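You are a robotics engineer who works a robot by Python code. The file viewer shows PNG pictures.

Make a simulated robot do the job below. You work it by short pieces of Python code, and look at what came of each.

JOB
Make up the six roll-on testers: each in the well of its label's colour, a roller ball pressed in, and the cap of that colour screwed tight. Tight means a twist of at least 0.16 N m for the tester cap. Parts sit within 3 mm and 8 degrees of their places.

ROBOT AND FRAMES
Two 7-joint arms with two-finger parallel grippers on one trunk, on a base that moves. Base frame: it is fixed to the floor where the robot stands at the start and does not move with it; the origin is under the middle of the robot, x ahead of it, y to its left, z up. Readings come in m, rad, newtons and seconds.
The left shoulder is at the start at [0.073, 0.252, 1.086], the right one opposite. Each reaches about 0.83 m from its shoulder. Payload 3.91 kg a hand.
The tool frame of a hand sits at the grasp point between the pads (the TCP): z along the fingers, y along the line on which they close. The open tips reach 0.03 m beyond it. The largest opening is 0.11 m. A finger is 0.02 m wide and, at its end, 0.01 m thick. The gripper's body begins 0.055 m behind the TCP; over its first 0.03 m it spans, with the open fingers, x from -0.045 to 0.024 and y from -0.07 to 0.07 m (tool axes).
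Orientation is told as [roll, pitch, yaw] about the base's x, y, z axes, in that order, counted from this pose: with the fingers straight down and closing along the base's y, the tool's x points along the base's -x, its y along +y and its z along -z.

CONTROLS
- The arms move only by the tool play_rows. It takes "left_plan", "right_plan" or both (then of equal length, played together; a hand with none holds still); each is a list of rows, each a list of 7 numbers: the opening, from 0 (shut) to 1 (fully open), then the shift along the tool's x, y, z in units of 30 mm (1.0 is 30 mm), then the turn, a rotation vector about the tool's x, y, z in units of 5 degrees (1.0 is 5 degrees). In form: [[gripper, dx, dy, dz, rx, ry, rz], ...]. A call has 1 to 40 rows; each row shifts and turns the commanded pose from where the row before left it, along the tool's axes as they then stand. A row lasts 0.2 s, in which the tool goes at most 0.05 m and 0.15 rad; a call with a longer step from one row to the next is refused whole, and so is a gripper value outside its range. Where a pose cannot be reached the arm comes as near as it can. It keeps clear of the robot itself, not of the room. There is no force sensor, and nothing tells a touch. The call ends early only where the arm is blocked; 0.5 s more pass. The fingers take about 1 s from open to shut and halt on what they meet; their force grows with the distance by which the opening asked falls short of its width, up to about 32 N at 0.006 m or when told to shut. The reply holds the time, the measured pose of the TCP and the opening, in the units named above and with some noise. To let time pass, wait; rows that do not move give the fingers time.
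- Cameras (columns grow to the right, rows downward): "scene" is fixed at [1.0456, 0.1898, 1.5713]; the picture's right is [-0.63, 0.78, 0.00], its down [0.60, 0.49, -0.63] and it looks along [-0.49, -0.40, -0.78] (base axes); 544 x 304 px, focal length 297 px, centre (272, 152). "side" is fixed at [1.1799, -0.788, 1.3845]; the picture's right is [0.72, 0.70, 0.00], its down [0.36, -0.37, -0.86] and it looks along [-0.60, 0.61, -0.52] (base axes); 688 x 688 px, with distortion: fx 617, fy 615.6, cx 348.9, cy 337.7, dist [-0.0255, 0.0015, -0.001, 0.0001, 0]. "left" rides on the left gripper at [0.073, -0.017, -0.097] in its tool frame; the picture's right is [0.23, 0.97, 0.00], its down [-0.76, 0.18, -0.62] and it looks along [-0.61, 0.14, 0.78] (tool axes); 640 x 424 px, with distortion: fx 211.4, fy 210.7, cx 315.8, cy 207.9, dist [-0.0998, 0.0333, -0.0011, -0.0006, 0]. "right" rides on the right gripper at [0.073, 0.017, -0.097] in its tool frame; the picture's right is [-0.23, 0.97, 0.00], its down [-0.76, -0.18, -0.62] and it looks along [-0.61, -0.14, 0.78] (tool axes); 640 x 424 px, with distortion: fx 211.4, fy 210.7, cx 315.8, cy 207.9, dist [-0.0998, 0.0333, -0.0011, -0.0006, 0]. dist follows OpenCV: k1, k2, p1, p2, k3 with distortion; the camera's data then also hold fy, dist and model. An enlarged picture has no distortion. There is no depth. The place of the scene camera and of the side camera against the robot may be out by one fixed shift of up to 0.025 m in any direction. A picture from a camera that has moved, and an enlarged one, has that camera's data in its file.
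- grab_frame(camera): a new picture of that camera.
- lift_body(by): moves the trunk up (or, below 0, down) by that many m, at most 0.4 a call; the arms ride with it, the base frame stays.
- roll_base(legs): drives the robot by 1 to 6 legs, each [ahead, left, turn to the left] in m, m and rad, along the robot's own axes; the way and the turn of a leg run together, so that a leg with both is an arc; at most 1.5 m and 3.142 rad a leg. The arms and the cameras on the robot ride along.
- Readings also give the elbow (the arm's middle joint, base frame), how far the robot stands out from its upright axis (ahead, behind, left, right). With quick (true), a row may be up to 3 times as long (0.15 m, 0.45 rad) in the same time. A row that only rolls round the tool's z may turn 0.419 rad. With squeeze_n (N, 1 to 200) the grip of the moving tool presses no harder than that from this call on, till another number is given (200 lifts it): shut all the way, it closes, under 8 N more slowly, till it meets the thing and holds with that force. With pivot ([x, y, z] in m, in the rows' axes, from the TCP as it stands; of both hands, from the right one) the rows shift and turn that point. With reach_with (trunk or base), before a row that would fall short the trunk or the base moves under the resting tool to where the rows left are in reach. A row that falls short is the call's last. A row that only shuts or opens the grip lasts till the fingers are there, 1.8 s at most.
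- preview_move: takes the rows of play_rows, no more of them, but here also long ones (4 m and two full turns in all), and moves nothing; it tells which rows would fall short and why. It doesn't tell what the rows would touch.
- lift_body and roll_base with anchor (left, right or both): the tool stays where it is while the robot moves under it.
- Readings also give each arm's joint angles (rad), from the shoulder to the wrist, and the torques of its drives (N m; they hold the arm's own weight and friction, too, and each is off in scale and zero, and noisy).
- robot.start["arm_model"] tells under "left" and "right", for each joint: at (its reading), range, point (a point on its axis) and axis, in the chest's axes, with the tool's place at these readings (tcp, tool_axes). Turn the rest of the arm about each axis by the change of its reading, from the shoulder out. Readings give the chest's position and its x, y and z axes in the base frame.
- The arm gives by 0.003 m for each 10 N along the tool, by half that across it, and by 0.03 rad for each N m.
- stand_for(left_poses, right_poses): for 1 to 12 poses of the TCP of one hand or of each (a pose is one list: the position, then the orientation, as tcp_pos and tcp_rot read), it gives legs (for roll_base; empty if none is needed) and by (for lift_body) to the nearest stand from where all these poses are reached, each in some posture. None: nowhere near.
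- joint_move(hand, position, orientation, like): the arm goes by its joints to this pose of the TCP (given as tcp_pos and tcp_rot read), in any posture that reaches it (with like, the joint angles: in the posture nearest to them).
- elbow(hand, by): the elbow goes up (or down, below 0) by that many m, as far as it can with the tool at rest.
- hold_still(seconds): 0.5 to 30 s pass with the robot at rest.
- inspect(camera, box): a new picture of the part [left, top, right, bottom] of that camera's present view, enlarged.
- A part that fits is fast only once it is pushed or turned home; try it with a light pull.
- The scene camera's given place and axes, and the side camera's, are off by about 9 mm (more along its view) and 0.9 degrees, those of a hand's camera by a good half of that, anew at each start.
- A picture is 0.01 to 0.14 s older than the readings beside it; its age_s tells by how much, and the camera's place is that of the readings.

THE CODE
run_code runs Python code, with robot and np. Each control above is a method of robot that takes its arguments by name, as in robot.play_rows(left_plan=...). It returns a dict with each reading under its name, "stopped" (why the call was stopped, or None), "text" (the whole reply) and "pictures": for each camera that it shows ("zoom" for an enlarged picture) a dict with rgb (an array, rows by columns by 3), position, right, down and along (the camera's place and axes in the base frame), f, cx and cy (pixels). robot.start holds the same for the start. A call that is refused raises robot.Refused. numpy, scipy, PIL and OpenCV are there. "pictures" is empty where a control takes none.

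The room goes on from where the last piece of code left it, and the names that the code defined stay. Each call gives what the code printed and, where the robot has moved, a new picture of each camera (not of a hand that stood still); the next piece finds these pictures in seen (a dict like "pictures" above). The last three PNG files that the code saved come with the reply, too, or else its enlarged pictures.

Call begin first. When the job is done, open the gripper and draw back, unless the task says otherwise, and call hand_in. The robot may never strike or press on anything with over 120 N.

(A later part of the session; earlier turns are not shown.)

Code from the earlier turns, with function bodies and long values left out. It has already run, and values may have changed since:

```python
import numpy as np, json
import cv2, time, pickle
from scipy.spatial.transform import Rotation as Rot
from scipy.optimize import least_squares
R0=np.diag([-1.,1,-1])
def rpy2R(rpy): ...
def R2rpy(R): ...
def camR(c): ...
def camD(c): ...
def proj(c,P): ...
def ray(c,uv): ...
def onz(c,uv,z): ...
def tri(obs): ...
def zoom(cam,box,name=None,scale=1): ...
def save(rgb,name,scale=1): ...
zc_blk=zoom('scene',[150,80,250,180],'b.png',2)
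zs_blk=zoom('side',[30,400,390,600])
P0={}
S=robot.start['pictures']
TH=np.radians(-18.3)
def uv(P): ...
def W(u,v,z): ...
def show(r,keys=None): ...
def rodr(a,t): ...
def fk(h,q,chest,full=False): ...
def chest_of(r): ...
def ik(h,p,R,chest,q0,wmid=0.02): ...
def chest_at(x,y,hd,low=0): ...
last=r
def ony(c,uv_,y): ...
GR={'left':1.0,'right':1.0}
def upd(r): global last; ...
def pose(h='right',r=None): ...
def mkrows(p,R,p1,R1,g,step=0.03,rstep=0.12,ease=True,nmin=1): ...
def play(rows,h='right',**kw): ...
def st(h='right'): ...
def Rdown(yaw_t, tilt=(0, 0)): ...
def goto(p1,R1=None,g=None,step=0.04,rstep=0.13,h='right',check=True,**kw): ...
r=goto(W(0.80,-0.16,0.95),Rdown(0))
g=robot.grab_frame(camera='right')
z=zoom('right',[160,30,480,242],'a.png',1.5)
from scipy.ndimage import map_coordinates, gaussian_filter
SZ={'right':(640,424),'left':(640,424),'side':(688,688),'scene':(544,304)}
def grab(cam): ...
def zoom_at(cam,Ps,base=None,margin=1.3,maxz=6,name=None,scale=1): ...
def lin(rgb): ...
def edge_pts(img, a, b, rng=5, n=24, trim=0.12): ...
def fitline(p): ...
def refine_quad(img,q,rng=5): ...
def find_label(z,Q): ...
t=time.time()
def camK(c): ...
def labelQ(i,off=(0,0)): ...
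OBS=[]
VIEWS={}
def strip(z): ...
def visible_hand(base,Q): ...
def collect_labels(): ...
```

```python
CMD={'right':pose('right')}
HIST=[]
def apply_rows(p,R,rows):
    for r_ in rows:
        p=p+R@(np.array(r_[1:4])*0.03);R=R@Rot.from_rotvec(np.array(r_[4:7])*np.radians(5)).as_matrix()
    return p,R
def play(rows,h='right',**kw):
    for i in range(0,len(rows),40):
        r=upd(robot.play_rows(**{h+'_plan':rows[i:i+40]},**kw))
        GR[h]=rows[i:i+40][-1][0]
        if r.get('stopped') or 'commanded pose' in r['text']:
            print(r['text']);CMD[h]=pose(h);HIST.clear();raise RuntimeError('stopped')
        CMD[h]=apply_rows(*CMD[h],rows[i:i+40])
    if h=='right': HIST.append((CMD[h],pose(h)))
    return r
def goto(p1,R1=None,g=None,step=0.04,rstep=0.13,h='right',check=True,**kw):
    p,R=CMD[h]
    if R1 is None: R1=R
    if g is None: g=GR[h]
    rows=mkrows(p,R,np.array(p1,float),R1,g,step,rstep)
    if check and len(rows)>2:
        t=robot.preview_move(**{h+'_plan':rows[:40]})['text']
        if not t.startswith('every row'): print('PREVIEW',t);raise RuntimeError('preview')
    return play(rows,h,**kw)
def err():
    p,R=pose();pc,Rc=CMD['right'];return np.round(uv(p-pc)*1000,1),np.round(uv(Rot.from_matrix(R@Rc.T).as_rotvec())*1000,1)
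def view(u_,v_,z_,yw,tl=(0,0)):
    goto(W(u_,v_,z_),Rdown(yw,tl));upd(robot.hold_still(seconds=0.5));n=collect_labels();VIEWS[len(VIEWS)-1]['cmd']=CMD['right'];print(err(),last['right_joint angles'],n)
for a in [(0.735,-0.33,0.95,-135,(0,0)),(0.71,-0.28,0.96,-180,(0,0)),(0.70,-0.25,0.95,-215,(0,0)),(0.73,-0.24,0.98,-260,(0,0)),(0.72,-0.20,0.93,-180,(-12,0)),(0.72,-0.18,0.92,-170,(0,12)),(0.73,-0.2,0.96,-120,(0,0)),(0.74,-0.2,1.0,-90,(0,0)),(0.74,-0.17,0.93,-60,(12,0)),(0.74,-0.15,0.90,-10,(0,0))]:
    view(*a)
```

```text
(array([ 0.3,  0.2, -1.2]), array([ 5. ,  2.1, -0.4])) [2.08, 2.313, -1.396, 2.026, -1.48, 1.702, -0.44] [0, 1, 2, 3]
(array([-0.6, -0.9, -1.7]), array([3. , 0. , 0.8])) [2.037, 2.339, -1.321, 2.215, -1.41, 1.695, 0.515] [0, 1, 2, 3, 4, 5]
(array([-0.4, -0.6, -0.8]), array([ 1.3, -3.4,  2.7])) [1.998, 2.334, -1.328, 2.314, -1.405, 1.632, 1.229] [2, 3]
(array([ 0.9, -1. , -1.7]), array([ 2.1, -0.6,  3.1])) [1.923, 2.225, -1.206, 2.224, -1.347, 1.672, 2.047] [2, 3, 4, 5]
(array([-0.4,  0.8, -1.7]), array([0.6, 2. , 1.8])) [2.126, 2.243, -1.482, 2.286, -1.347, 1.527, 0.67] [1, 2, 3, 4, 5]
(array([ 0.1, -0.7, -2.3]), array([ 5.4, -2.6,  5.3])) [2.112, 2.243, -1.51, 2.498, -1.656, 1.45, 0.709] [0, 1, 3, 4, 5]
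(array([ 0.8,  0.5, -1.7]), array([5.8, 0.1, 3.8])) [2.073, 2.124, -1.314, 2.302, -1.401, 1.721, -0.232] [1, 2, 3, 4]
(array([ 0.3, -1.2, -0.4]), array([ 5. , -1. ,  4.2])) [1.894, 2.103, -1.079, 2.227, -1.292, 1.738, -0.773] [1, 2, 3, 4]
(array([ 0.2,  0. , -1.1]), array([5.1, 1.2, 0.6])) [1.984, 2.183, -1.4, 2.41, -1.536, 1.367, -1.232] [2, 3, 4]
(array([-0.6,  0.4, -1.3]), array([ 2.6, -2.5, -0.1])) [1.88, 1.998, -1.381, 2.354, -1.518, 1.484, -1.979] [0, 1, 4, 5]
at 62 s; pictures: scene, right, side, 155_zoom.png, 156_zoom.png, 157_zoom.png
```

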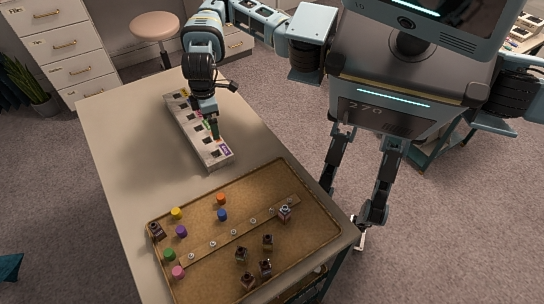

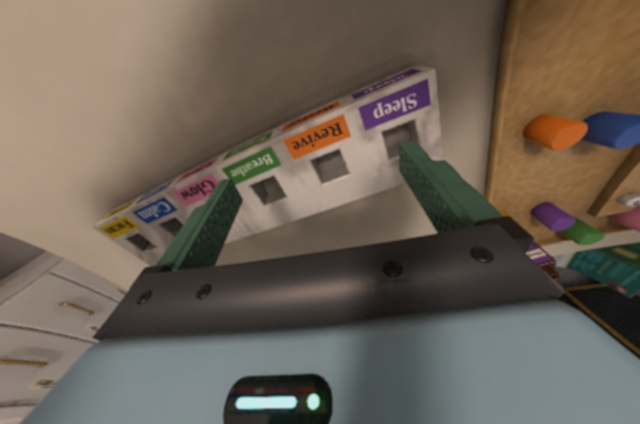

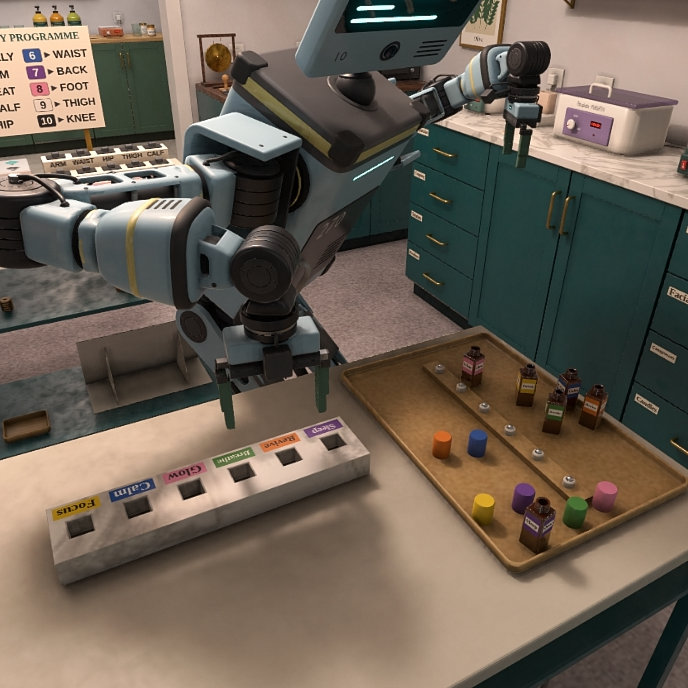

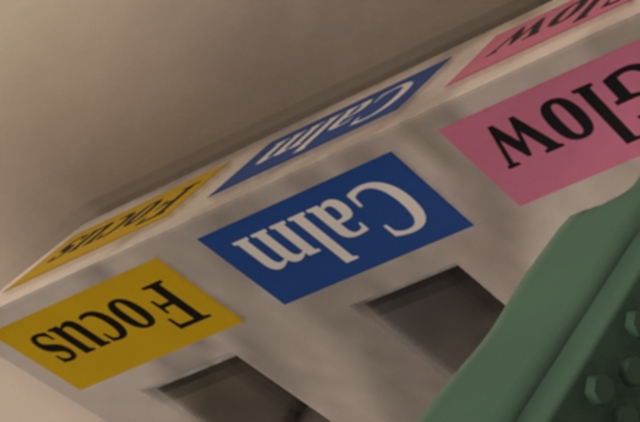

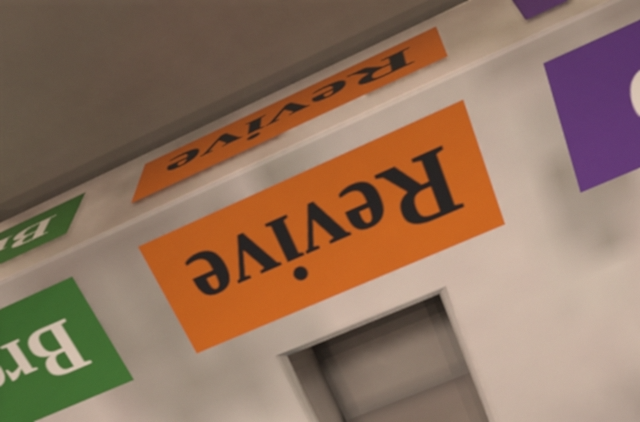

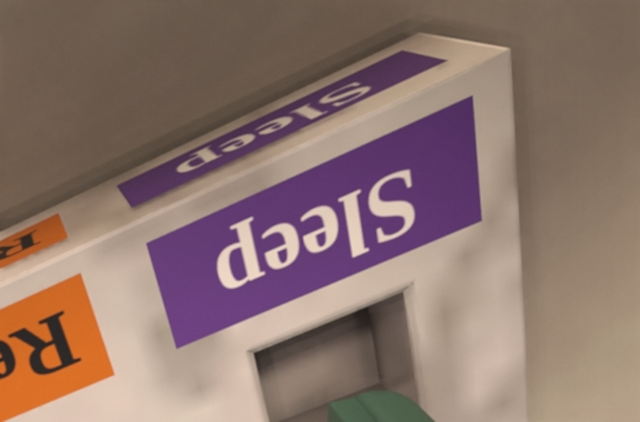

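```python
for a in [(0.78,-0.22,0.97,10,(0,0)),(0.80,-0.26,0.93,-15,(0,-12)),(0.77,-0.28,0.99,-25,(-10,0)),(0.75,-0.30,0.89,-90,(0,0)),(0.75,-0.22,0.88,-90,(0,0)),(0.76,-0.26,0.96,-30,(0,8))]:
    view(*a)
def T(p,R): M=np.eye(4);M[:3,:3]=R;M[:3,3]=p;return M
def Tx(x): return T(x[:3],Rot.from_rotvec(x[3:6]).as_matrix())
def xT(M): return np.r_[M[:3,3],Rot.from_matrix(M[:3,:3]).as_rotvec()]
def camT(c): return T(c['position'],camR(c).T)
Xn=T([0.073,0.017,-0.097],camR(dict(right=[-0.2272,0.9738,0],down=[-0.7614,-0.1776,-0.6235],along=[-0.6072,-0.1417,0.7818])).T)
print('given mount',np.mean([xT(np.linalg.inv(Xn)@np.linalg.inv(T(*v['pose']))@camT(v['cam'])) for v in VIEWS.values()],0),np.std([xT(np.linalg.inv(Xn)@np.linalg.inv(T(*v['pose']))@camT(v['cam'])) for v in VIEWS.values()],0))
def norm_uv(c,q): return np.array([(q[0]+0.5-c['cx'])/c['f'],(q[1]+0.5-c['cy'])/c['f']])
def labelP(b,i,k):
    # b: u,v,z of the block's middle label point, yaw, pitch(spacing), half sizes
    a,c=[(-1,-1),(-1,1),(1,1),(1,-1)][k]
    l=np.array([a*b[5],(i-2.5)*b[4]+c*b[6],0]);return W(b[0],b[1],b[2])+Rot.from_euler('z',TH+b[3]).as_matrix()@l
def ba():
    vids=sorted({o[0] for o in OBS if o[1]=='right'});ix={v:i for i,v in enumerate(vids)}
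    ob=[o for o in OBS if o[1]=='right'];N=np.array([norm_uv(o[2],o[4]) for o in ob]);F=np.array([o[2]['f'] for o in ob]);vi=np.array([ix[o[0]] for o in ob]);pi=np.array([int(o[3][1])*4+int(o[3][3]) for o in ob])
    def f(x,parts=False):
        b=x[:7];X=Xn@Tx(x[7:13]);E=Tx(x[13:19]);d=x[19:].reshape(-1,6)
        P=np.array([labelP(b,i,k) for i in range(6) for k in range(4)])
        Ts=[T(*VIEWS[v]['pose'])@Tx(d[i]) for i,v in enumerate(vids)];Ci=np.array([np.linalg.inv(t@X) for t in Ts])
        Q=np.einsum('nij,nj->ni',Ci[vi,:3,:3],P[pi])+Ci[vi,:3,3];e=(Q[:,:2]/Q[:,2:]-N)*F[:,None]
        O=T(W(0.75,-0.25,0.93),np.eye(3))
        ec=np.array([xT(np.linalg.inv(Ts[i])@O@E@np.linalg.inv(O)@T(*VIEWS[v]['cmd'])) for i,v in enumerate(vids) if 'cmd' in VIEWS[v]])
        eg=np.array([xT(np.linalg.inv(Ts[i])@camT(VIEWS[v]['cam'])@np.linalg.inv(Xn)) for i,v in enumerate(vids)])
        if parts: return e,d,ec,eg
        s=np.array([.0006]*3+[.002]*3)
        return np.r_[e.ravel()/0.4,(d/s).ravel(),(ec/s).ravel(),(eg/s/1.5).ravel()]
    x0=np.r_[0.731,-0.247,0.817,0,0.0675,.01,.0275,np.zeros(12+6*len(vids))]
    s=least_squares(f,x0,loss='soft_l1',x_scale=1e-3);e,d,ec,eg=f(s.x,True)
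    sd=np.sqrt(np.diag(np.linalg.inv(s.jac.T@s.jac)))
    print('block',s.x[:7],sd[:7]);print('X',s.x[7:13],sd[7:13]);print('E',s.x[13:19]);print('px rms',e.std(),np.abs(e).max());print('reading',d.mean(0),d.std(0));print('cmd',ec.std(0));print('camgiven',eg.mean(0),eg.std(0))
    return s.x,vids,ec
xb,vids,ec=ba()
print(np.round(ec*1000,1))
```

```text
(array([-0.2, -1. , -1.4]), array([ 3.8, -4.4, -1.1])) [1.948, 2.046, -1.232, 2.101, -1.408, 1.695, -2.613] [0, 1, 2, 3, 4, 5]
(array([ 1.5, -0.2, -0.2]), array([1.8, 3.1, 4.4])) [1.948, 2.154, -1.389, 2.135, -1.63, 1.428, -2.26] [0, 1, 2]
(array([-0. , -0.9, -1.7]), array([ 6.6, -8.5,  5.8])) [1.798, 2.112, -1.134, 2.026, -1.449, 1.791, -2.142] [0, 1, 2]
(array([-0.5,  0.1, -1.4]), array([ 6. , -1. ,  6.2])) [1.737, 2.26, -1.47, 2.072, -1.447, 1.292, -1.147] [1, 2]
(array([ 0.3,  0.4, -1.1]), array([ 6. , -3. ,  8.2])) [1.696, 2.142, -1.401, 2.229, -1.503, 1.288, -0.857] [2, 3]
(array([-0.2, -0.6, -0.4]), array([3.4, 1.9, 4.7])) [1.798, 2.15, -1.229, 2.002, -1.262, 1.639, -2.11] [2, 3]
given mount [ 0.0006  0.0012 -0.0004  0.0001  0.0005 -0.0001] [0.0008 0.0011 0.0008 0.0013 0.0012 0.0015]
block [ 0.7371 -0.2451  0.8219  0.018   0.0661  0.01    0.027 ] [0.0002 0.0002 0.0013 0.002  0.0001 0.     0.    ]
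X [ 0.0007  0.0031  0.0036 -0.0042  0.0035 -0.0064] [0.0002 0.0008 0.001  0.0007 0.0013 0.0016]
E [ 0.0002 -0.0004 -0.0009  0.0029 -0.0022  0.0031]
px rms 0.17282044140424155 0.6799408413447967
reading [-0.0002  0.0001 -0.0004 -0.0001 -0.0002 -0.0001] [0.0006 0.0005 0.0005 0.0012 0.0009 0.0011]
cmd [0.0003 0.0004 0.0004 0.0016 0.002  0.002 ]
camgiven [-0.0006  0.0004 -0.0007 -0.0003  0.0003 -0.0003] [0.0007 0.0006 0.0006 0.0012 0.001  0.0008]
[[ 0.7  0.1  0.5 -2.5  0.8 -2.3]
 [ 0.7  0.1  0.2  2.4  0.9 -0.9]
 [-0.1 -0.  -0.2 -0.3 -1.9 -0.3]
 [-0.1 -0.2 -0.9  0.8 -1.3 -0.5]
 [ 0.1  0.5 -0.2  2.7  1.4  0.2]
 [-0.  -0.9 -0.3 -0.2 -1.6  0.1]
 [-0.2  0.  -0.1 -1.4 -0.8  1.1]
 [-0.3 -0.6  0.4  0.  -0.7  0.6]
 [ 0.1  0.1 -0.3 -0.6 -2.2 -1.4]
 [-0.2  0.2 -0.3 -0.2  0.7 -3.8]
 [ 0.1  0.1  0.5 -1.2  2.5 -2.6]
 [ 0.6 -0.6  0.4 -3.  -1.4  2.1]
 [ 0.3  0.4 -0.2  2.8  5.4  2.2]
 [-0.   0.4 -0.5  0.4 -2.2  3.3]
 [-0.1 -0.3  0.1  1.  -2.3  3.9]
 [-0.2 -0.5  0.4  0.1 -1.3 -0.4]]
at 76 s; pictures: scene, right, side, 194_zoom.png, 199_zoom.png, 200_zoom.png
```

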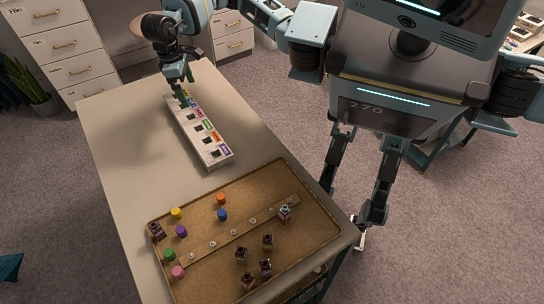

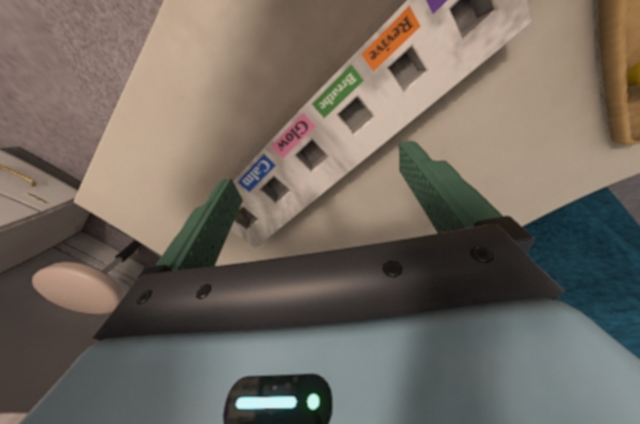

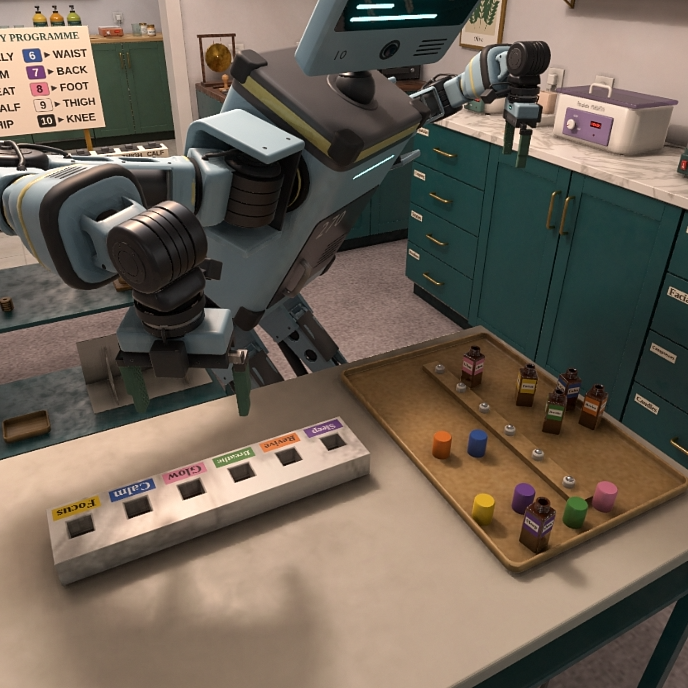

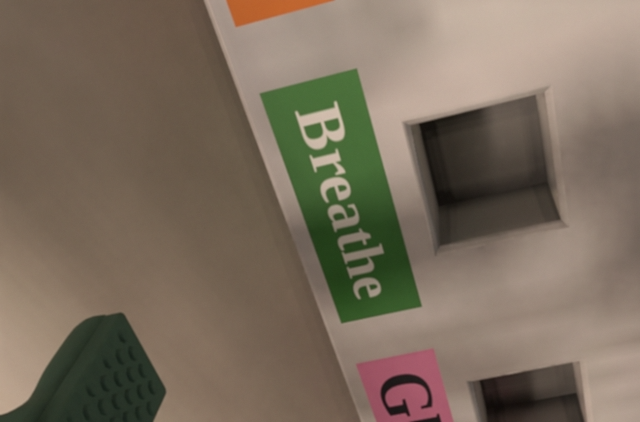

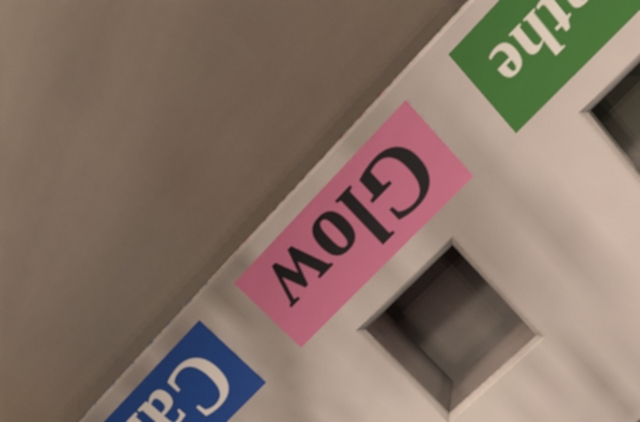

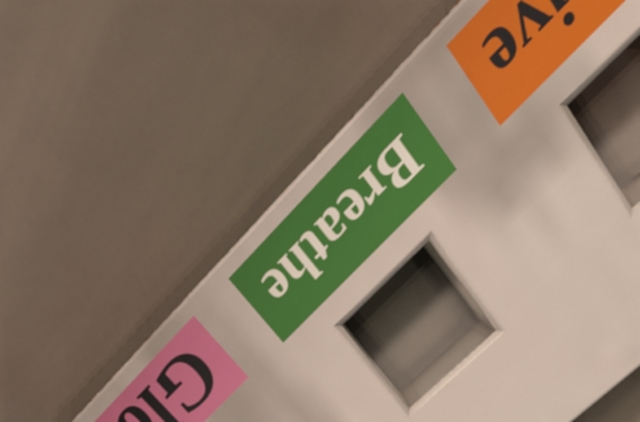

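```python
XH=Xn@Tx(xb[7:13]);BLK=xb[:7].copy()
O=T(W(0.75,-0.25,0.93),np.eye(3));M=O@Tx(xb[13:19])@np.linalg.inv(O)@T(*CMD['right']);CMD['right']=(M[:3,3].copy(),M[:3,:3].copy());HIST.clear()
def tool_est(given=None,wc=0.5):
    Tr=T(*pose());Tc=T(*CMD['right'])
    d=xT(np.linalg.inv(Tr)@Tc)*wc
    if given is not None:
        d=d+xT(np.linalg.inv(Tr)@camT(given)@np.linalg.inv(Xn))*(1-wc)*0.35
    return Tr@Tx(d)
FIX={'side':camT(S['side']),'scene':camT(S['scene'])}
def setcam(c,M):
    c=dict(c);c['position']=M[:3,3].copy();c['right'],c['down'],c['along']=M[:3,0].copy(),M[:3,1].copy(),M[:3,2].copy();return c
def cal(c,cam,wc=0.5):
    if cam=='right':
        Tt=tool_est(c,wc);c=setcam(c,Tt@XH);c['tool']=Tt
    else: c=setcam(c,FIX[cam])
    c['cam']=cam;return c
BASE={k:strip(S[k]) for k in S}
def basecam(cam,wc=0.5):
    if cam=='right': return setcam(BASE['right'],tool_est(None,wc)@XH)
    return setcam(BASE[cam],FIX[cam])
def box3(P,r,h0=None,h1=None):
    h0=-r if h0 is None else h0;h1=r if h1 is None else h1
    return np.array([P+np.array([a*r,b*r,c]) for a in(-1,1) for b in(-1,1) for c in(h0,h1)])
def shot(cam,Ps,margin=1.15,name=None,scale=1,wc=0.5,maxz=6):
    return cal(zoom_at(cam,Ps,basecam(cam,wc),margin,maxz,name,scale),cam,wc)
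def montage(ims,name='m.png',cols=2,size=None):
    ims=[i['rgb'] if isinstance(i,dict) else i for i in ims]
    if size: ims=[cv2.resize(i,(int(i.shape[1]*size/i.shape[0]),size),interpolation=cv2.INTER_AREA if size<i.shape[0] else cv2.INTER_CUBIC) for i in ims]
    rows=[ims[i:i+cols] for i in range(0,len(ims),cols)];hh=[max(i.shape[0] for i in r_) for r_ in rows]
    out=np.zeros((sum(hh),max(sum(i.shape[1] for i in r_) for r_ in rows),3),np.uint8);y=0
    for r_,h in zip(rows,hh):
        x=0
        for i in r_: out[y:y+i.shape[0],x:x+i.shape[1]]=i;x+=i.shape[1]
        y+=h
    save(out,name)
# fixed cameras: label corners while the hand is away from the block
goto(W(0.76,-0.1,0.99),Rdown(0));goto(W(0.80,0.12,0.96),Rdown(0));upd(robot.hold_still(seconds=0.5));print(err());st()
FOBS=[]
for cam in('side','scene'):
    for i in range(6):
        Q=labelQ(i,(0,-0.014));z=zoom_at(cam,Q,margin=1.7);q=find_label(z,Q)
        print(cam,i,q is not None,end='; ')
        if q is not None:
            for k in range(4): FOBS.append((cam,strip(z),labelP(BLK,i,k),q[k]))
a=zoom('right',[160,20,480,232],'a.png',1.5)
```

```text
(array([-0.8,  0.7,  0.1]), array([ 2. ,  2. , -2.6]))
right uv [0.7992 0.1207 0.9601] rpy [  0.11   0.11 -18.45] w 0.1098 q [1.941, 1.019, -1.171, 1.96, -1.548, 1.84, -1.587]
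side 0 True; side 1 True; side 2 True; side 3 True; side 4 True; side 5 True; scene 0 False; scene 1 False; scene 2 False; scene 3 False; scene 4 False; scene 5 False;
at 81 s; pictures: scene, right, side, a.png
```

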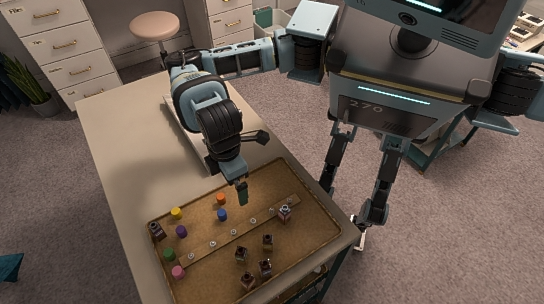

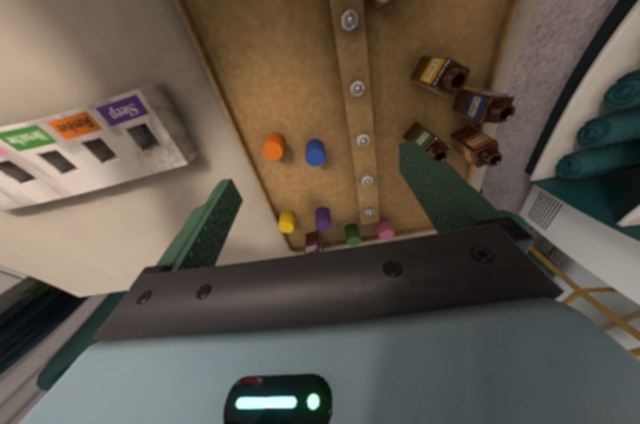

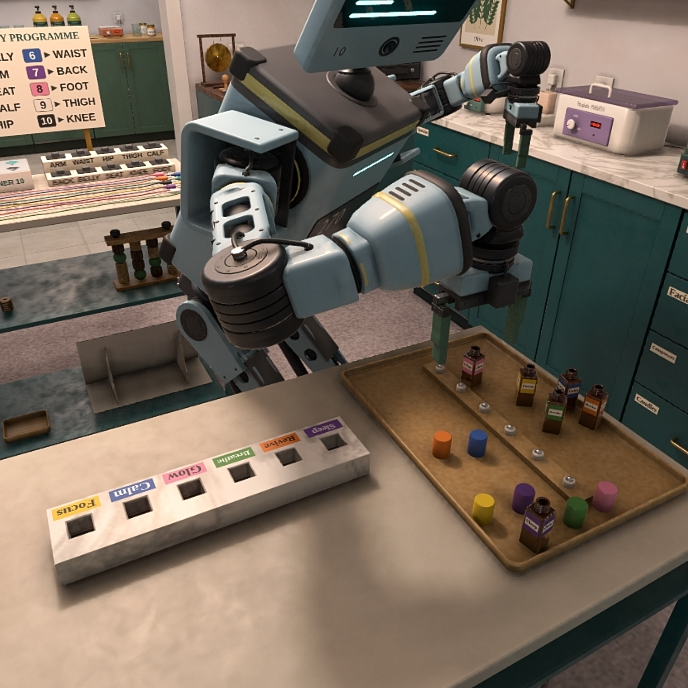

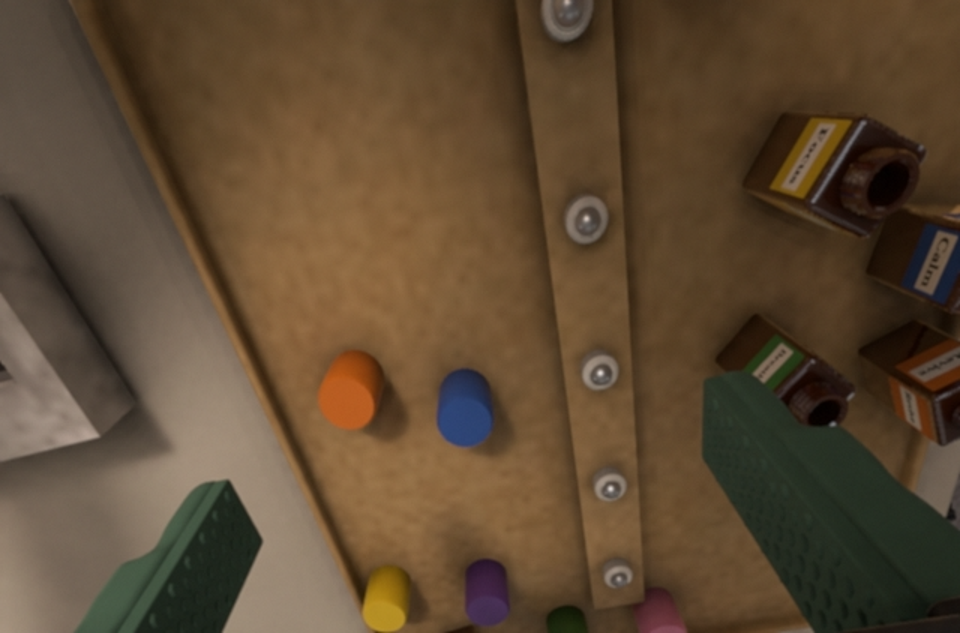

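```python
for i in range(6):
    Q=labelQ(i,(0,-0.014));q=find_label(zc_blk,Q);print(q is not None,end=' ')
    if q is not None:
        for k in range(4): FOBS.append(('scene',strip(zc_blk),labelP(BLK,i,k),q[k]))
SH={k:[] for k in P0 if k[0] in 'bcr'}
PG={k:P0[k]+W(0.002,0.014,0.004) for k in SH}
def objbox(k,P=None):
    P=PG[k] if P is None else P
    return box3(P,*{'b':(0.022,-0.078,0.005),'c':(0.02,-0.04,0.005),'r':(0.018,-0.015,0.008)}[k[0]])
def collect_tray(keys=None):
    b=basecam('right');got=[]
    for k in keys or SH:
        Q=objbox(k);Q=Q.mean(0)+(Q-Q.mean(0))*0.75
        if visible_hand(b,Q):
            SH[k].append(shot('right',objbox(k)));got.append(k)
    return got
print(collect_tray())
for (u_,v_,z_,yw) in [(0.93,0.11,0.95,0),(0.98,0.10,0.95,-60),(0.85,0.25,0.96,0),(0.72,0.2,0.96,0)]:
    goto(W(u_,v_,z_),Rdown(yw));upd(robot.hold_still(seconds=0.5));print(err(),last['right_joint angles'],last['right_elbow']);print(collect_tray())
montage([SH[k][-1] for k in ['r0','r1','b_pink','b_yellow','c_blue','b_purple'] if SH[k]])
```

```text
False False False True True True ['b_yellow', 'b_blue', 'b_orange', 'c_orange', 'c_blue', 'c_yellow', 'c_purple', 'r2', 'r3', 'r4', 'r5']
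(array([-0.2,  0.1, -0.5]), array([ 2. ,  2. , -2.6])) [1.962, 0.927, -1.192, 1.449, -1.686, 1.82, -2.023] [0.6868, -0.3804, 1.0678]
['b_purple', 'c_yellow', 'c_purple', 'c_green', 'r4', 'r5']
(array([-0.7,  1.6, -0.3]), array([-4.5, -0.3,  1.6])) [1.974, 0.852, -1.164, 1.201, -1.77, 1.827, -1.166] [0.6977, -0.3636, 1.0675]
['b_purple', 'c_orange', 'c_blue', 'c_yellow', 'c_purple', 'c_green', 'r5']
(array([-0.7, -0.3, -0. ]), array([-0. , -2. , -3.6])) [2.042, 0.621, -1.283, 1.454, -1.655, 1.813, -1.698] [0.7295, -0.2861, 1.0782]
['b_yellow', 'b_blue', 'b_green', 'c_orange', 'c_blue', 'c_green', 'c_pink', 'r2', 'r3', 'r4', 'r5']
(array([-0.7, -1.4, -0. ]), array([-0. , -1. , -3.6])) [2.082, 0.784, -1.332, 2.028, -1.489, 1.777, -1.264] [0.7137, -0.3357, 1.0858]
['b_pink', 'b_green', 'c_blue', 'r0', 'r1', 'r2', 'r3', 'r4']
at 93 s; pictures: scene, right, side, m.png
```

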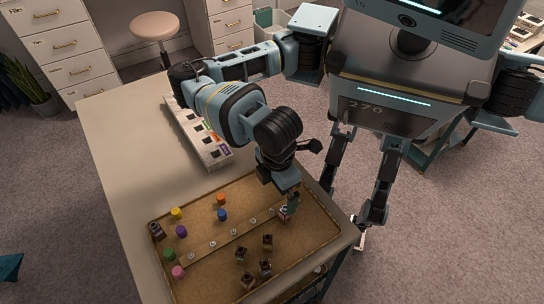

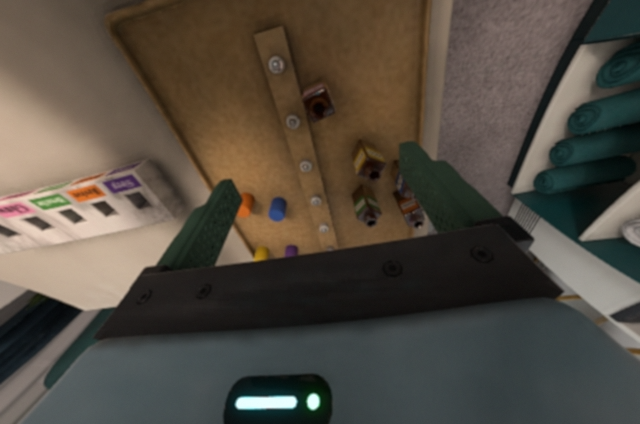

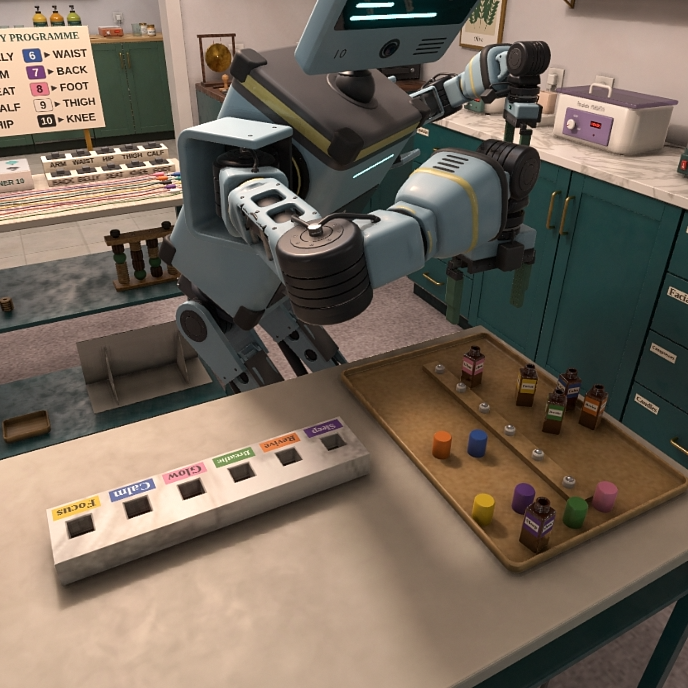

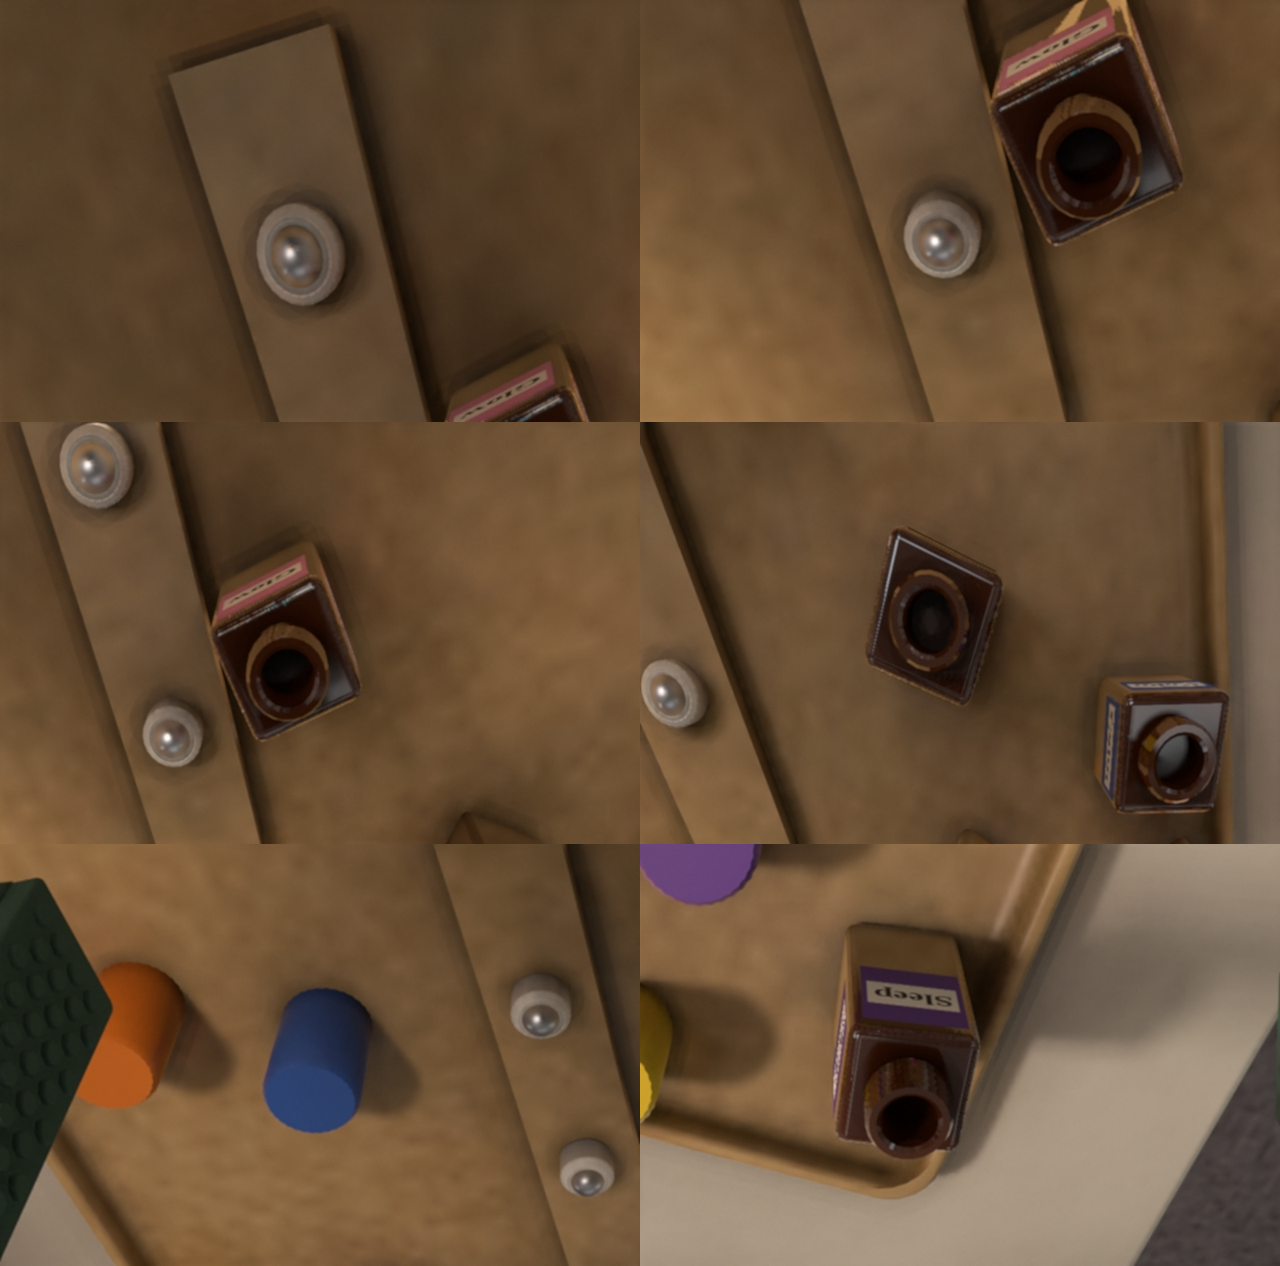

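```python
for (u_,v_,z_,yw) in [(0.80,0.27,0.97,50),(0.84,0.20,0.97,-80),(0.95,0.16,0.96,-110),(0.76,0.12,0.97,-100)]:
    goto(W(u_,v_,z_),Rdown(yw));upd(robot.hold_still(seconds=0.5));print(err(),last['right_joint angles'],last['right_elbow']);print(collect_tray())
goto(W(0.78,-0.2,1.0),Rdown(-60));goto(W(0.68,-0.42,1.0),Rdown(-60));st()
SF={k:[shot('side',objbox(k,P0[k])),shot('scene',objbox(k,P0[k]))] for k in SH}
for i in range(6):
    Q=labelQ(i,(0,-0.014));z=zoom_at('scene',Q,margin=1.7);q=find_label(z,Q);print(q is not None,end=' ')
    if q is not None:
        for k in range(4): FOBS.append(('scene',strip(z),labelP(BLK,i,k),q[k]))
montage([SF[k][0] for k in ['b_purple','r5','c_pink','b_green']],'m.png')
print({k:len(v) for k,v in SH.items()})
```

```text
(array([ 1.2, -0.6,  0.6]), array([-1.5,  1.3, -1.3])) [2.1, 0.585, -1.335, 1.562, -1.578, 1.803, -2.414] [0.7293, -0.2707, 1.0891]
['b_yellow', 'b_blue', 'b_green', 'b_orange', 'b_purple', 'c_blue', 'c_yellow', 'c_purple', 'c_green', 'r2', 'r3', 'r4', 'r5']
(array([0.3, 0.4, 1.2]), array([1. , 0.2, 0.7])) [2.103, 0.778, -1.333, 1.627, -1.562, 1.803, -0.272] [0.7114, -0.334, 1.0884]
['b_pink', 'b_yellow', 'b_green', 'c_orange', 'c_blue', 'c_yellow', 'c_pink', 'r0', 'r1', 'r2', 'r3', 'r4']
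(array([ 0.9,  1.2, -0.9]), array([ 5.3, -3. ,  1.3])) [2.103, 0.766, -1.342, 1.232, -1.653, 1.777, -0.141] [0.7158, -0.3301, 1.0881]
['b_pink', 'b_yellow', 'b_blue', 'b_green', 'c_orange', 'c_blue', 'c_yellow', 'c_purple', 'c_green', 'c_pink', 'r0', 'r1', 'r2', 'r3', 'r4', 'r5']
(array([ 0.2, -0.7,  0.1]), array([ 4.3,  1.3, -4.3])) [2.058, 1.042, -1.281, 2.091, -1.468, 1.796, 0.29] [0.6689, -0.4114, 1.0898]
['b_pink', 'c_orange', 'c_blue', 'c_yellow', 'c_purple', 'r0', 'r1', 'r2']
right uv [ 0.6801 -0.42    0.9989] rpy [  0.23   0.4  -78.44] w 0.1098 q [1.977, 2.496, -1.265, 1.857, -1.4, 1.759, -2.075]
True True True True True True {'b_pink': 4, 'b_yellow': 5, 'b_blue': 4, 'b_green': 5, 'b_orange': 2, 'b_purple': 3, 'c_orange': 6, 'c_blue': 8, 'c_yellow': 7, 'c_purple': 6, 'c_green': 5, 'c_pink': 3, 'r0': 4, 'r1': 4, 'r2': 7, 'r3': 6, 'r4': 7, 'r5': 6}
at 111 s; pictures: scene, right, side, m.png
```

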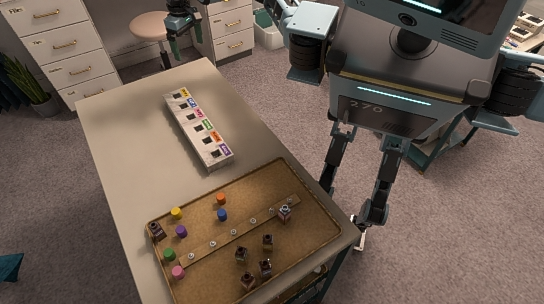

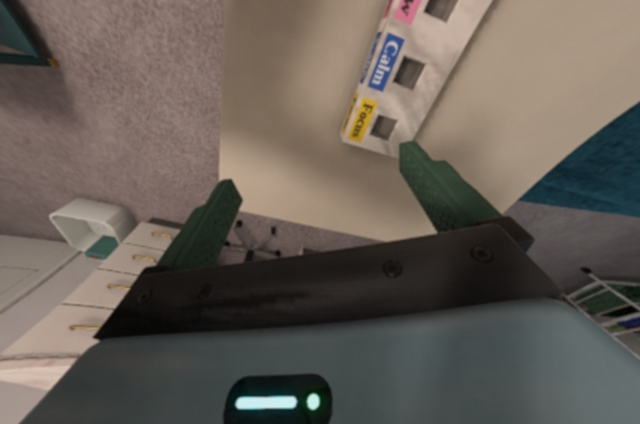

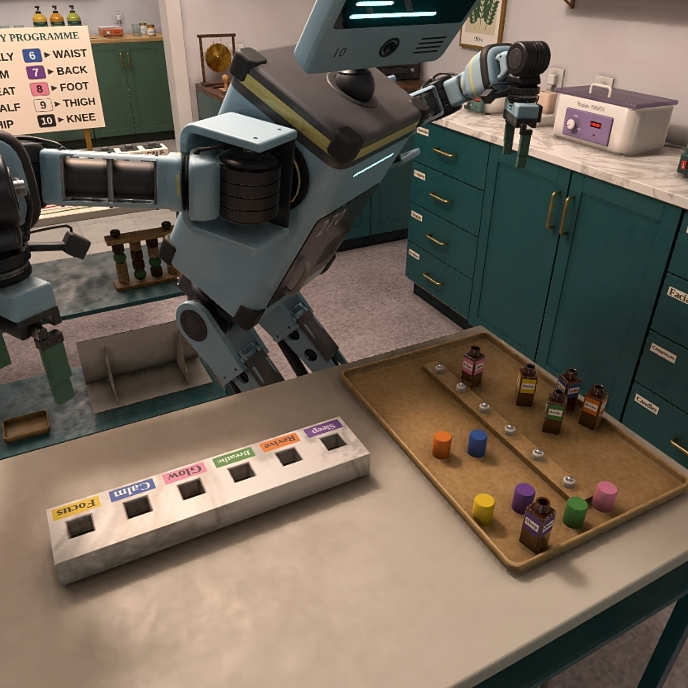

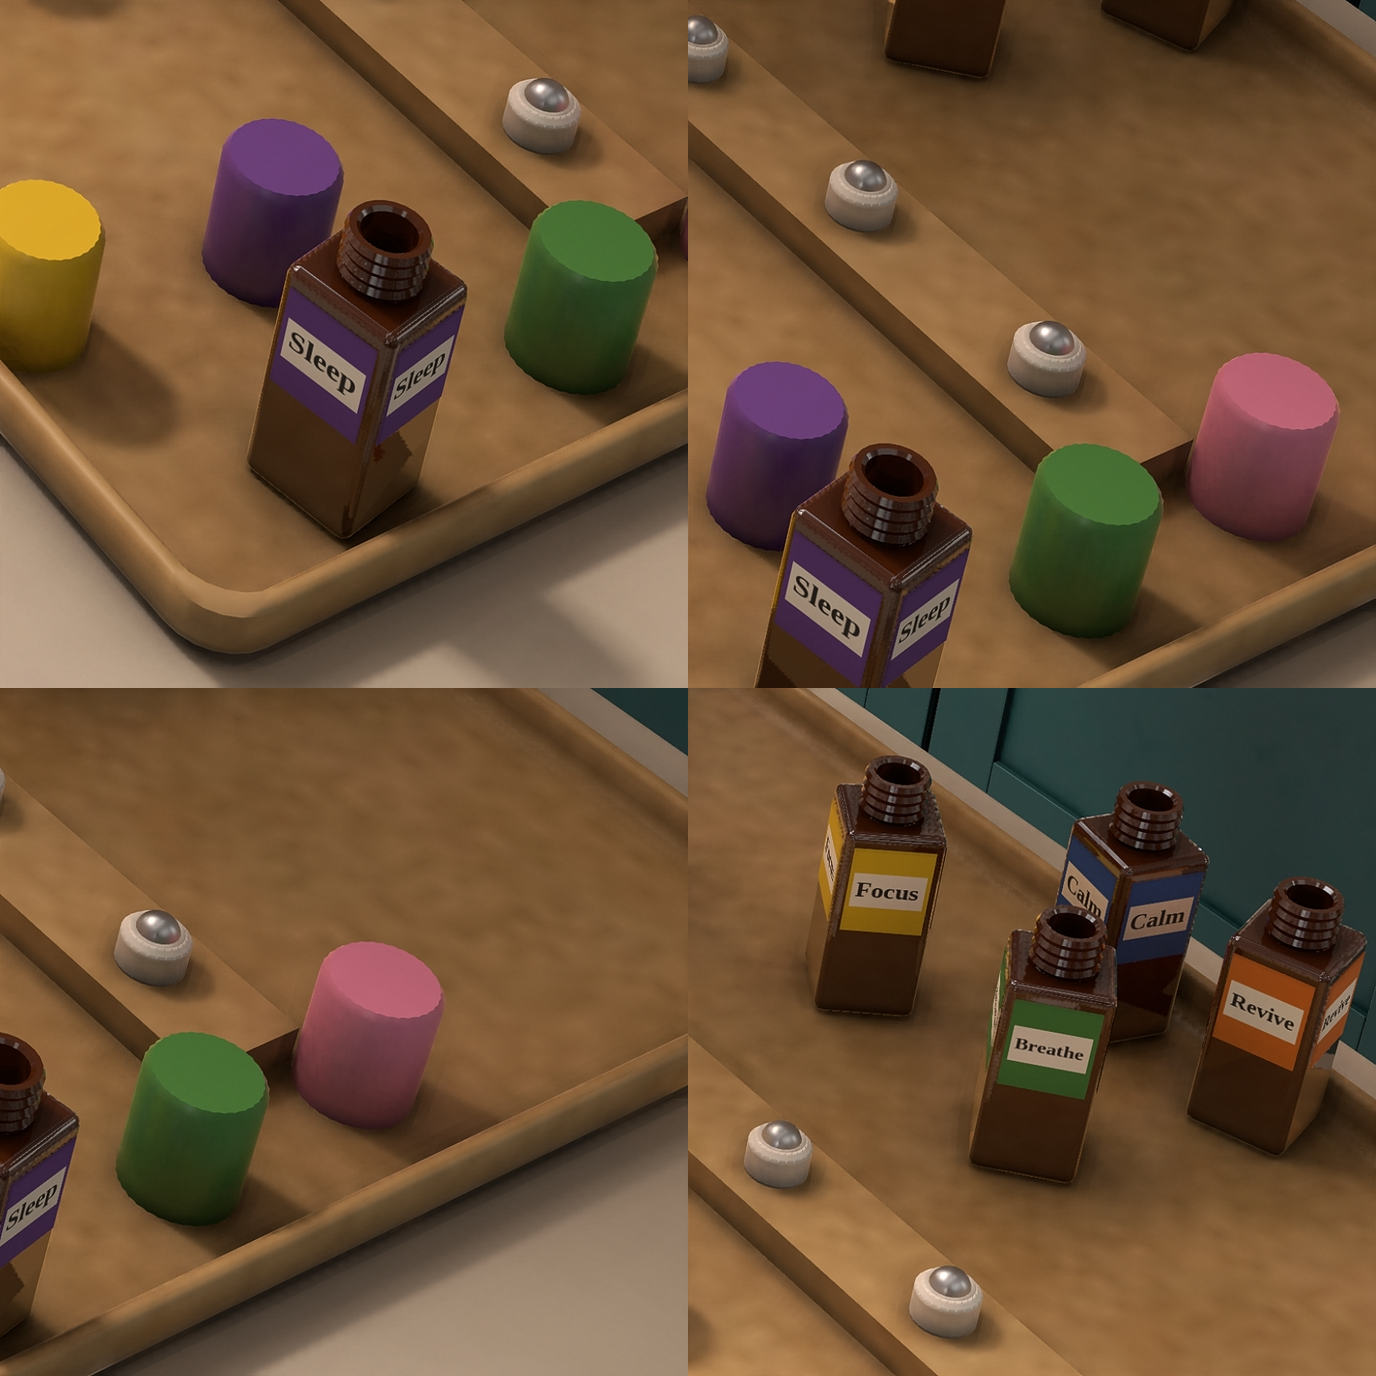

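```python
def pj(c,P):
    Q=(np.asarray(P)-c['position'])@np.array([c['right'],c['down'],c['along']]).T
    return Q[...,:2]/Q[...,2:]*c['f']+np.array([c['cx']-.5,c['cy']-.5])
ANG=np.linspace(0,2*np.pi,72,endpoint=False);CIRC=np.c_[np.cos(ANG),np.sin(ANG),0*ANG]
def lathe(p,prof,R=np.eye(3)): return np.concatenate([(CIRC*r+[0,0,z])@R.T+p for r,z in prof])
def chroma(c):
    if 'chr' not in c:
        f=cv2.GaussianBlur(c['rgb'].astype(np.float32),(0,0),0.8)+2;c['chr']=f/f.sum(2,keepdims=True)
    return c['chr']
def samp(img,xy): 
    return np.stack([map_coordinates(img[...,k],[xy[...,1],xy[...,0]],order=1,mode='nearest') for k in range(img.shape[2])],-1)
def hull_samples(c,P,n=70):
    q=pj(c,P);idx=cv2.convexHull(q.astype(np.float32),returnPoints=False)[:,0];A=P[idx];B=P[np.roll(idx,-1)];a=q[idx];b=q[np.roll(idx,-1)]
    L=np.linalg.norm(b-a,axis=1);s=np.r_[0,np.cumsum(L)];t=(np.arange(n)+.5)/n*s[-1];j=np.searchsorted(s,t)-1;f=(t-s[j])/L[j]
    pts=a[j]+(b[j]-a[j])*f[:,None];tn=(b[j]-a[j])/L[j][:,None];nn=np.c_[tn[:,1],-tn[:,0]]
    nn*=np.sign(((pts-q.mean(0))*nn).sum(1))[:,None]
    za=(A[j]-c['position'])@c['along'];zb=(B[j]-c['position'])@c['along'];f3=f*za/(f*za+(1-f)*zb)
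    return idx[j],np.roll(idx,-1)[j],f3,pts,nn
def colour_edges(c,pts,nn,col,rng,thr=0.05,tol=0.07):
    # steps from the object's chroma (inside) to something else (outside)
    rng=max(rng,3.5);ss=np.arange(-rng-3,rng+3.01,0.5);xy=pts[:,None]+nn[:,None]*ss[None,:,None]
    h,w=c['rgb'].shape[:2];d=np.linalg.norm(samp(chroma(c),xy)-col,axis=2);rgb=samp(c['rgb'].astype(np.float32),xy)
    out=np.full(len(pts),np.nan)
    for i in range(len(pts)):
        if xy[i].min()<1 or xy[i,:,0].max()>w-2 or xy[i,:,1].max()>h-2: continue
        sc=d[i,12:]-d[i,:-12];sc=np.where(d[i,:-12]<tol,sc,0);sc=np.minimum(sc,0.15)*(1-0.4*(ss[6:-6]/rng)**2);j=sc.argmax()
        if sc[j]<thr: continue
        # refine on the colour's half-way point
        lo=max(0,j-2);hi=min(len(ss),j+15);seg=rgb[i,lo:hi];dv=seg[-2:].mean(0)-seg[:2].mean(0)
        y=gaussian_filter(seg@dv,1.5,mode='nearest');g=np.gradient(y);k=g.argmax()
        if k==0 or k==len(g)-1: continue
        den=g[k-1]-2*g[k]+g[k+1];out[i]=ss[lo+k]+(0.25*(g[k-1]-g[k+1])/den if den else 0)
    return out
def obj_col(c,P):
    q=pj(c,P);m=np.zeros(c['rgb'].shape[:2],np.uint8);hq=cv2.convexHull(q.astype(np.float32))[:,0];hq=hq.mean(0)+(hq-hq.mean(0))*0.6
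    cv2.fillConvexPoly(m,hq.astype(np.int32),1);return np.median(chroma(c)[m>0],0)
def sil_fit(model,x0,cams,rngs=(0.004,0.002,0.001,0.0007),prior=None,col=None,camf=None,thr=0.05,tol=0.07,sig=0.00015):
    x=np.array(x0,float)
    for rg in rngs:
        D=[]
        for n_,c0 in enumerate(cams):
            c=camf(x,c0) if camf else c0;P=model(x);dist=(P.mean(0)-c['position'])@c['along'];ia,ib,f,pts,nn=hull_samples(c,P)
            chroma(c0);c['chr']=c0['chr']
            o=colour_edges(c,pts,nn,obj_col(c,P) if col is None else col,rg*c['f']/dist,thr,tol);ok=~np.isnan(o)
            D.append((c0,ia[ok],ib[ok],f[ok],pts[ok]+nn[ok]*o[ok,None],nn[ok],dist/c['f']))
        def res(x,sep=False):
            P=model(x);r=[((pj(camf(x,c) if camf else c,P[ia]*(1-f[:,None])+P[ib]*f[:,None])-e)*nn).sum(1)*s for c,ia,ib,f,e,nn,s in D]
            if sep: return r
            return np.r_[np.concatenate(r)/max(sig,rg/5),prior(x) if prior else []]
        x=least_squares(res,x,loss='soft_l1',x_scale=1e-3).x
    return x,[(len(r),round(float(np.median(np.abs(r)))*1000,2) if len(r) else None) for r in res(x,True)],D
def draw(c,P,col=(0,255,0),img=None,hull=True):
    img=c['rgb'].copy() if img is None else img;q=pj(c,P)
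    if hull: q=cv2.convexHull(q.astype(np.float32))[:,0]
    cv2.polylines(img,[np.round(q*16).astype(np.int32)],True,col,1,cv2.LINE_AA,4);return img
def capP(p,r=0.0135,h=0.034,R=np.eye(3)): return lathe(p,[(r-0.0006,0),(r,-0.001),(r,-h)],R)
def rolP(p,r=0.0085,h=0.008,R=np.eye(3)): return lathe(p,[(r-0.0008,0),(r,-0.0008),(r,-h)],R)   # p: top of the collar
GREY=np.array([.385,.325,.29])
FIT={}
for k in SH:
    if k[0]=='c':
        x,e,_=sil_fit(lambda x:capP(x[:3],x[3],x[4]),np.r_[PG[k],0.0135,0.034],SH[k],rngs=(0.008,0.004,0.002,0.001),tol=0.1);FIT[k]=x;print(k,uv(x[:3]),x[3:],e)
    if k[0]=='r':
        x,e,_=sil_fit(lambda x:rolP(x[:3],x[3],x[4]),np.r_[PG[k]-[0,0,0.003],0.0085,0.008],SH[k],rngs=(0.008,0.004,0.002,0.001),col=GREY);FIT[k]=x;print(k,uv(x[:3]),x[3:],e)
montage([draw(c,capP(FIT[k][:3],*FIT[k][3:])) for k in('c_orange','c_pink') for c in SH[k][:3]]+[draw(c,rolP(FIT[k][:3],*FIT[k][3:])) for k in('r0','r5') for c in SH[k][:3]],cols=3,size=330)
```

```text
c_orange [0.8218 0.0643 0.8185] [0.0126 0.0309] [(67, 0.11), (38, 0.36), (64, 0.85), (70, 0.23), (70, 1.01), (70, 0.3)]
c_blue [0.8415 0.1119 0.8186] [0.0125 0.0314] [(49, 0.23), (70, 0.16), (45, 0.57), (62, 0.5), (43, 0.29), (45, 0.24), (58, 1.13), (44, 0.37)]
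c_yellow [0.9462 0.0413 0.8187] [0.0127 0.0308] [(64, 0.08), (64, 0.52), (57, 0.23), (61, 0.29), (65, 0.2), (68, 0.56), (67, 0.33)]
c_purple [0.9547 0.0984 0.8184] [0.0126 0.0312] [(70, 0.06), (60, 0.45), (51, 0.39), (64, 0.28), (51, 0.34), (62, 0.39)]
c_green [1.0024 0.1409 0.819 ] [0.0126 0.0311] [(59, 0.72), (48, 0.15), (63, 0.47), (63, 0.1), (43, 0.54)]
c_pink [0.9994 0.1951 0.8187] [0.0128 0.0307] [(61, 0.47), (57, 0.15), (35, 0.48)]
r0 [0.6544 0.1769 0.7965] [ 0.0122 -0.0006] [(12, 0.43), (14, 0.6), (15, 0.31), (23, 0.21)]
r1 [0.718  0.1732 0.7991] [ 0.0077 -0.0067] [(57, 0.51), (65, 0.12), (34, 0.55), (70, 0.08)]
r2 [0.7783 0.1731 0.8058] [0.0076 0.0079] [(69, 0.29), (45, 0.72), (58, 0.66), (53, 0.49), (63, 0.27), (41, 0.38), (70, 0.48)]
r3 [0.8383 0.1731 0.8058] [0.0075 0.0085] [(70, 0.2), (67, 0.48), (60, 0.63), (70, 0.2), (69, 0.38), (27, 0.48)]
r4 [0.8984 0.1732 0.8057] [0.0075 0.0089] [(70, 0.09), (64, 0.39), (62, 0.39), (56, 0.6), (65, 0.34), (58, 0.2), (25, 0.5)]
r5 [0.9582 0.1735 0.8061] [0.0077 0.0085] [(70, 0.12), (70, 0.55), (70, 0.3), (68, 0.4), (66, 0.14), (33, 0.57)]
at 111 s; pictures: m.png
```

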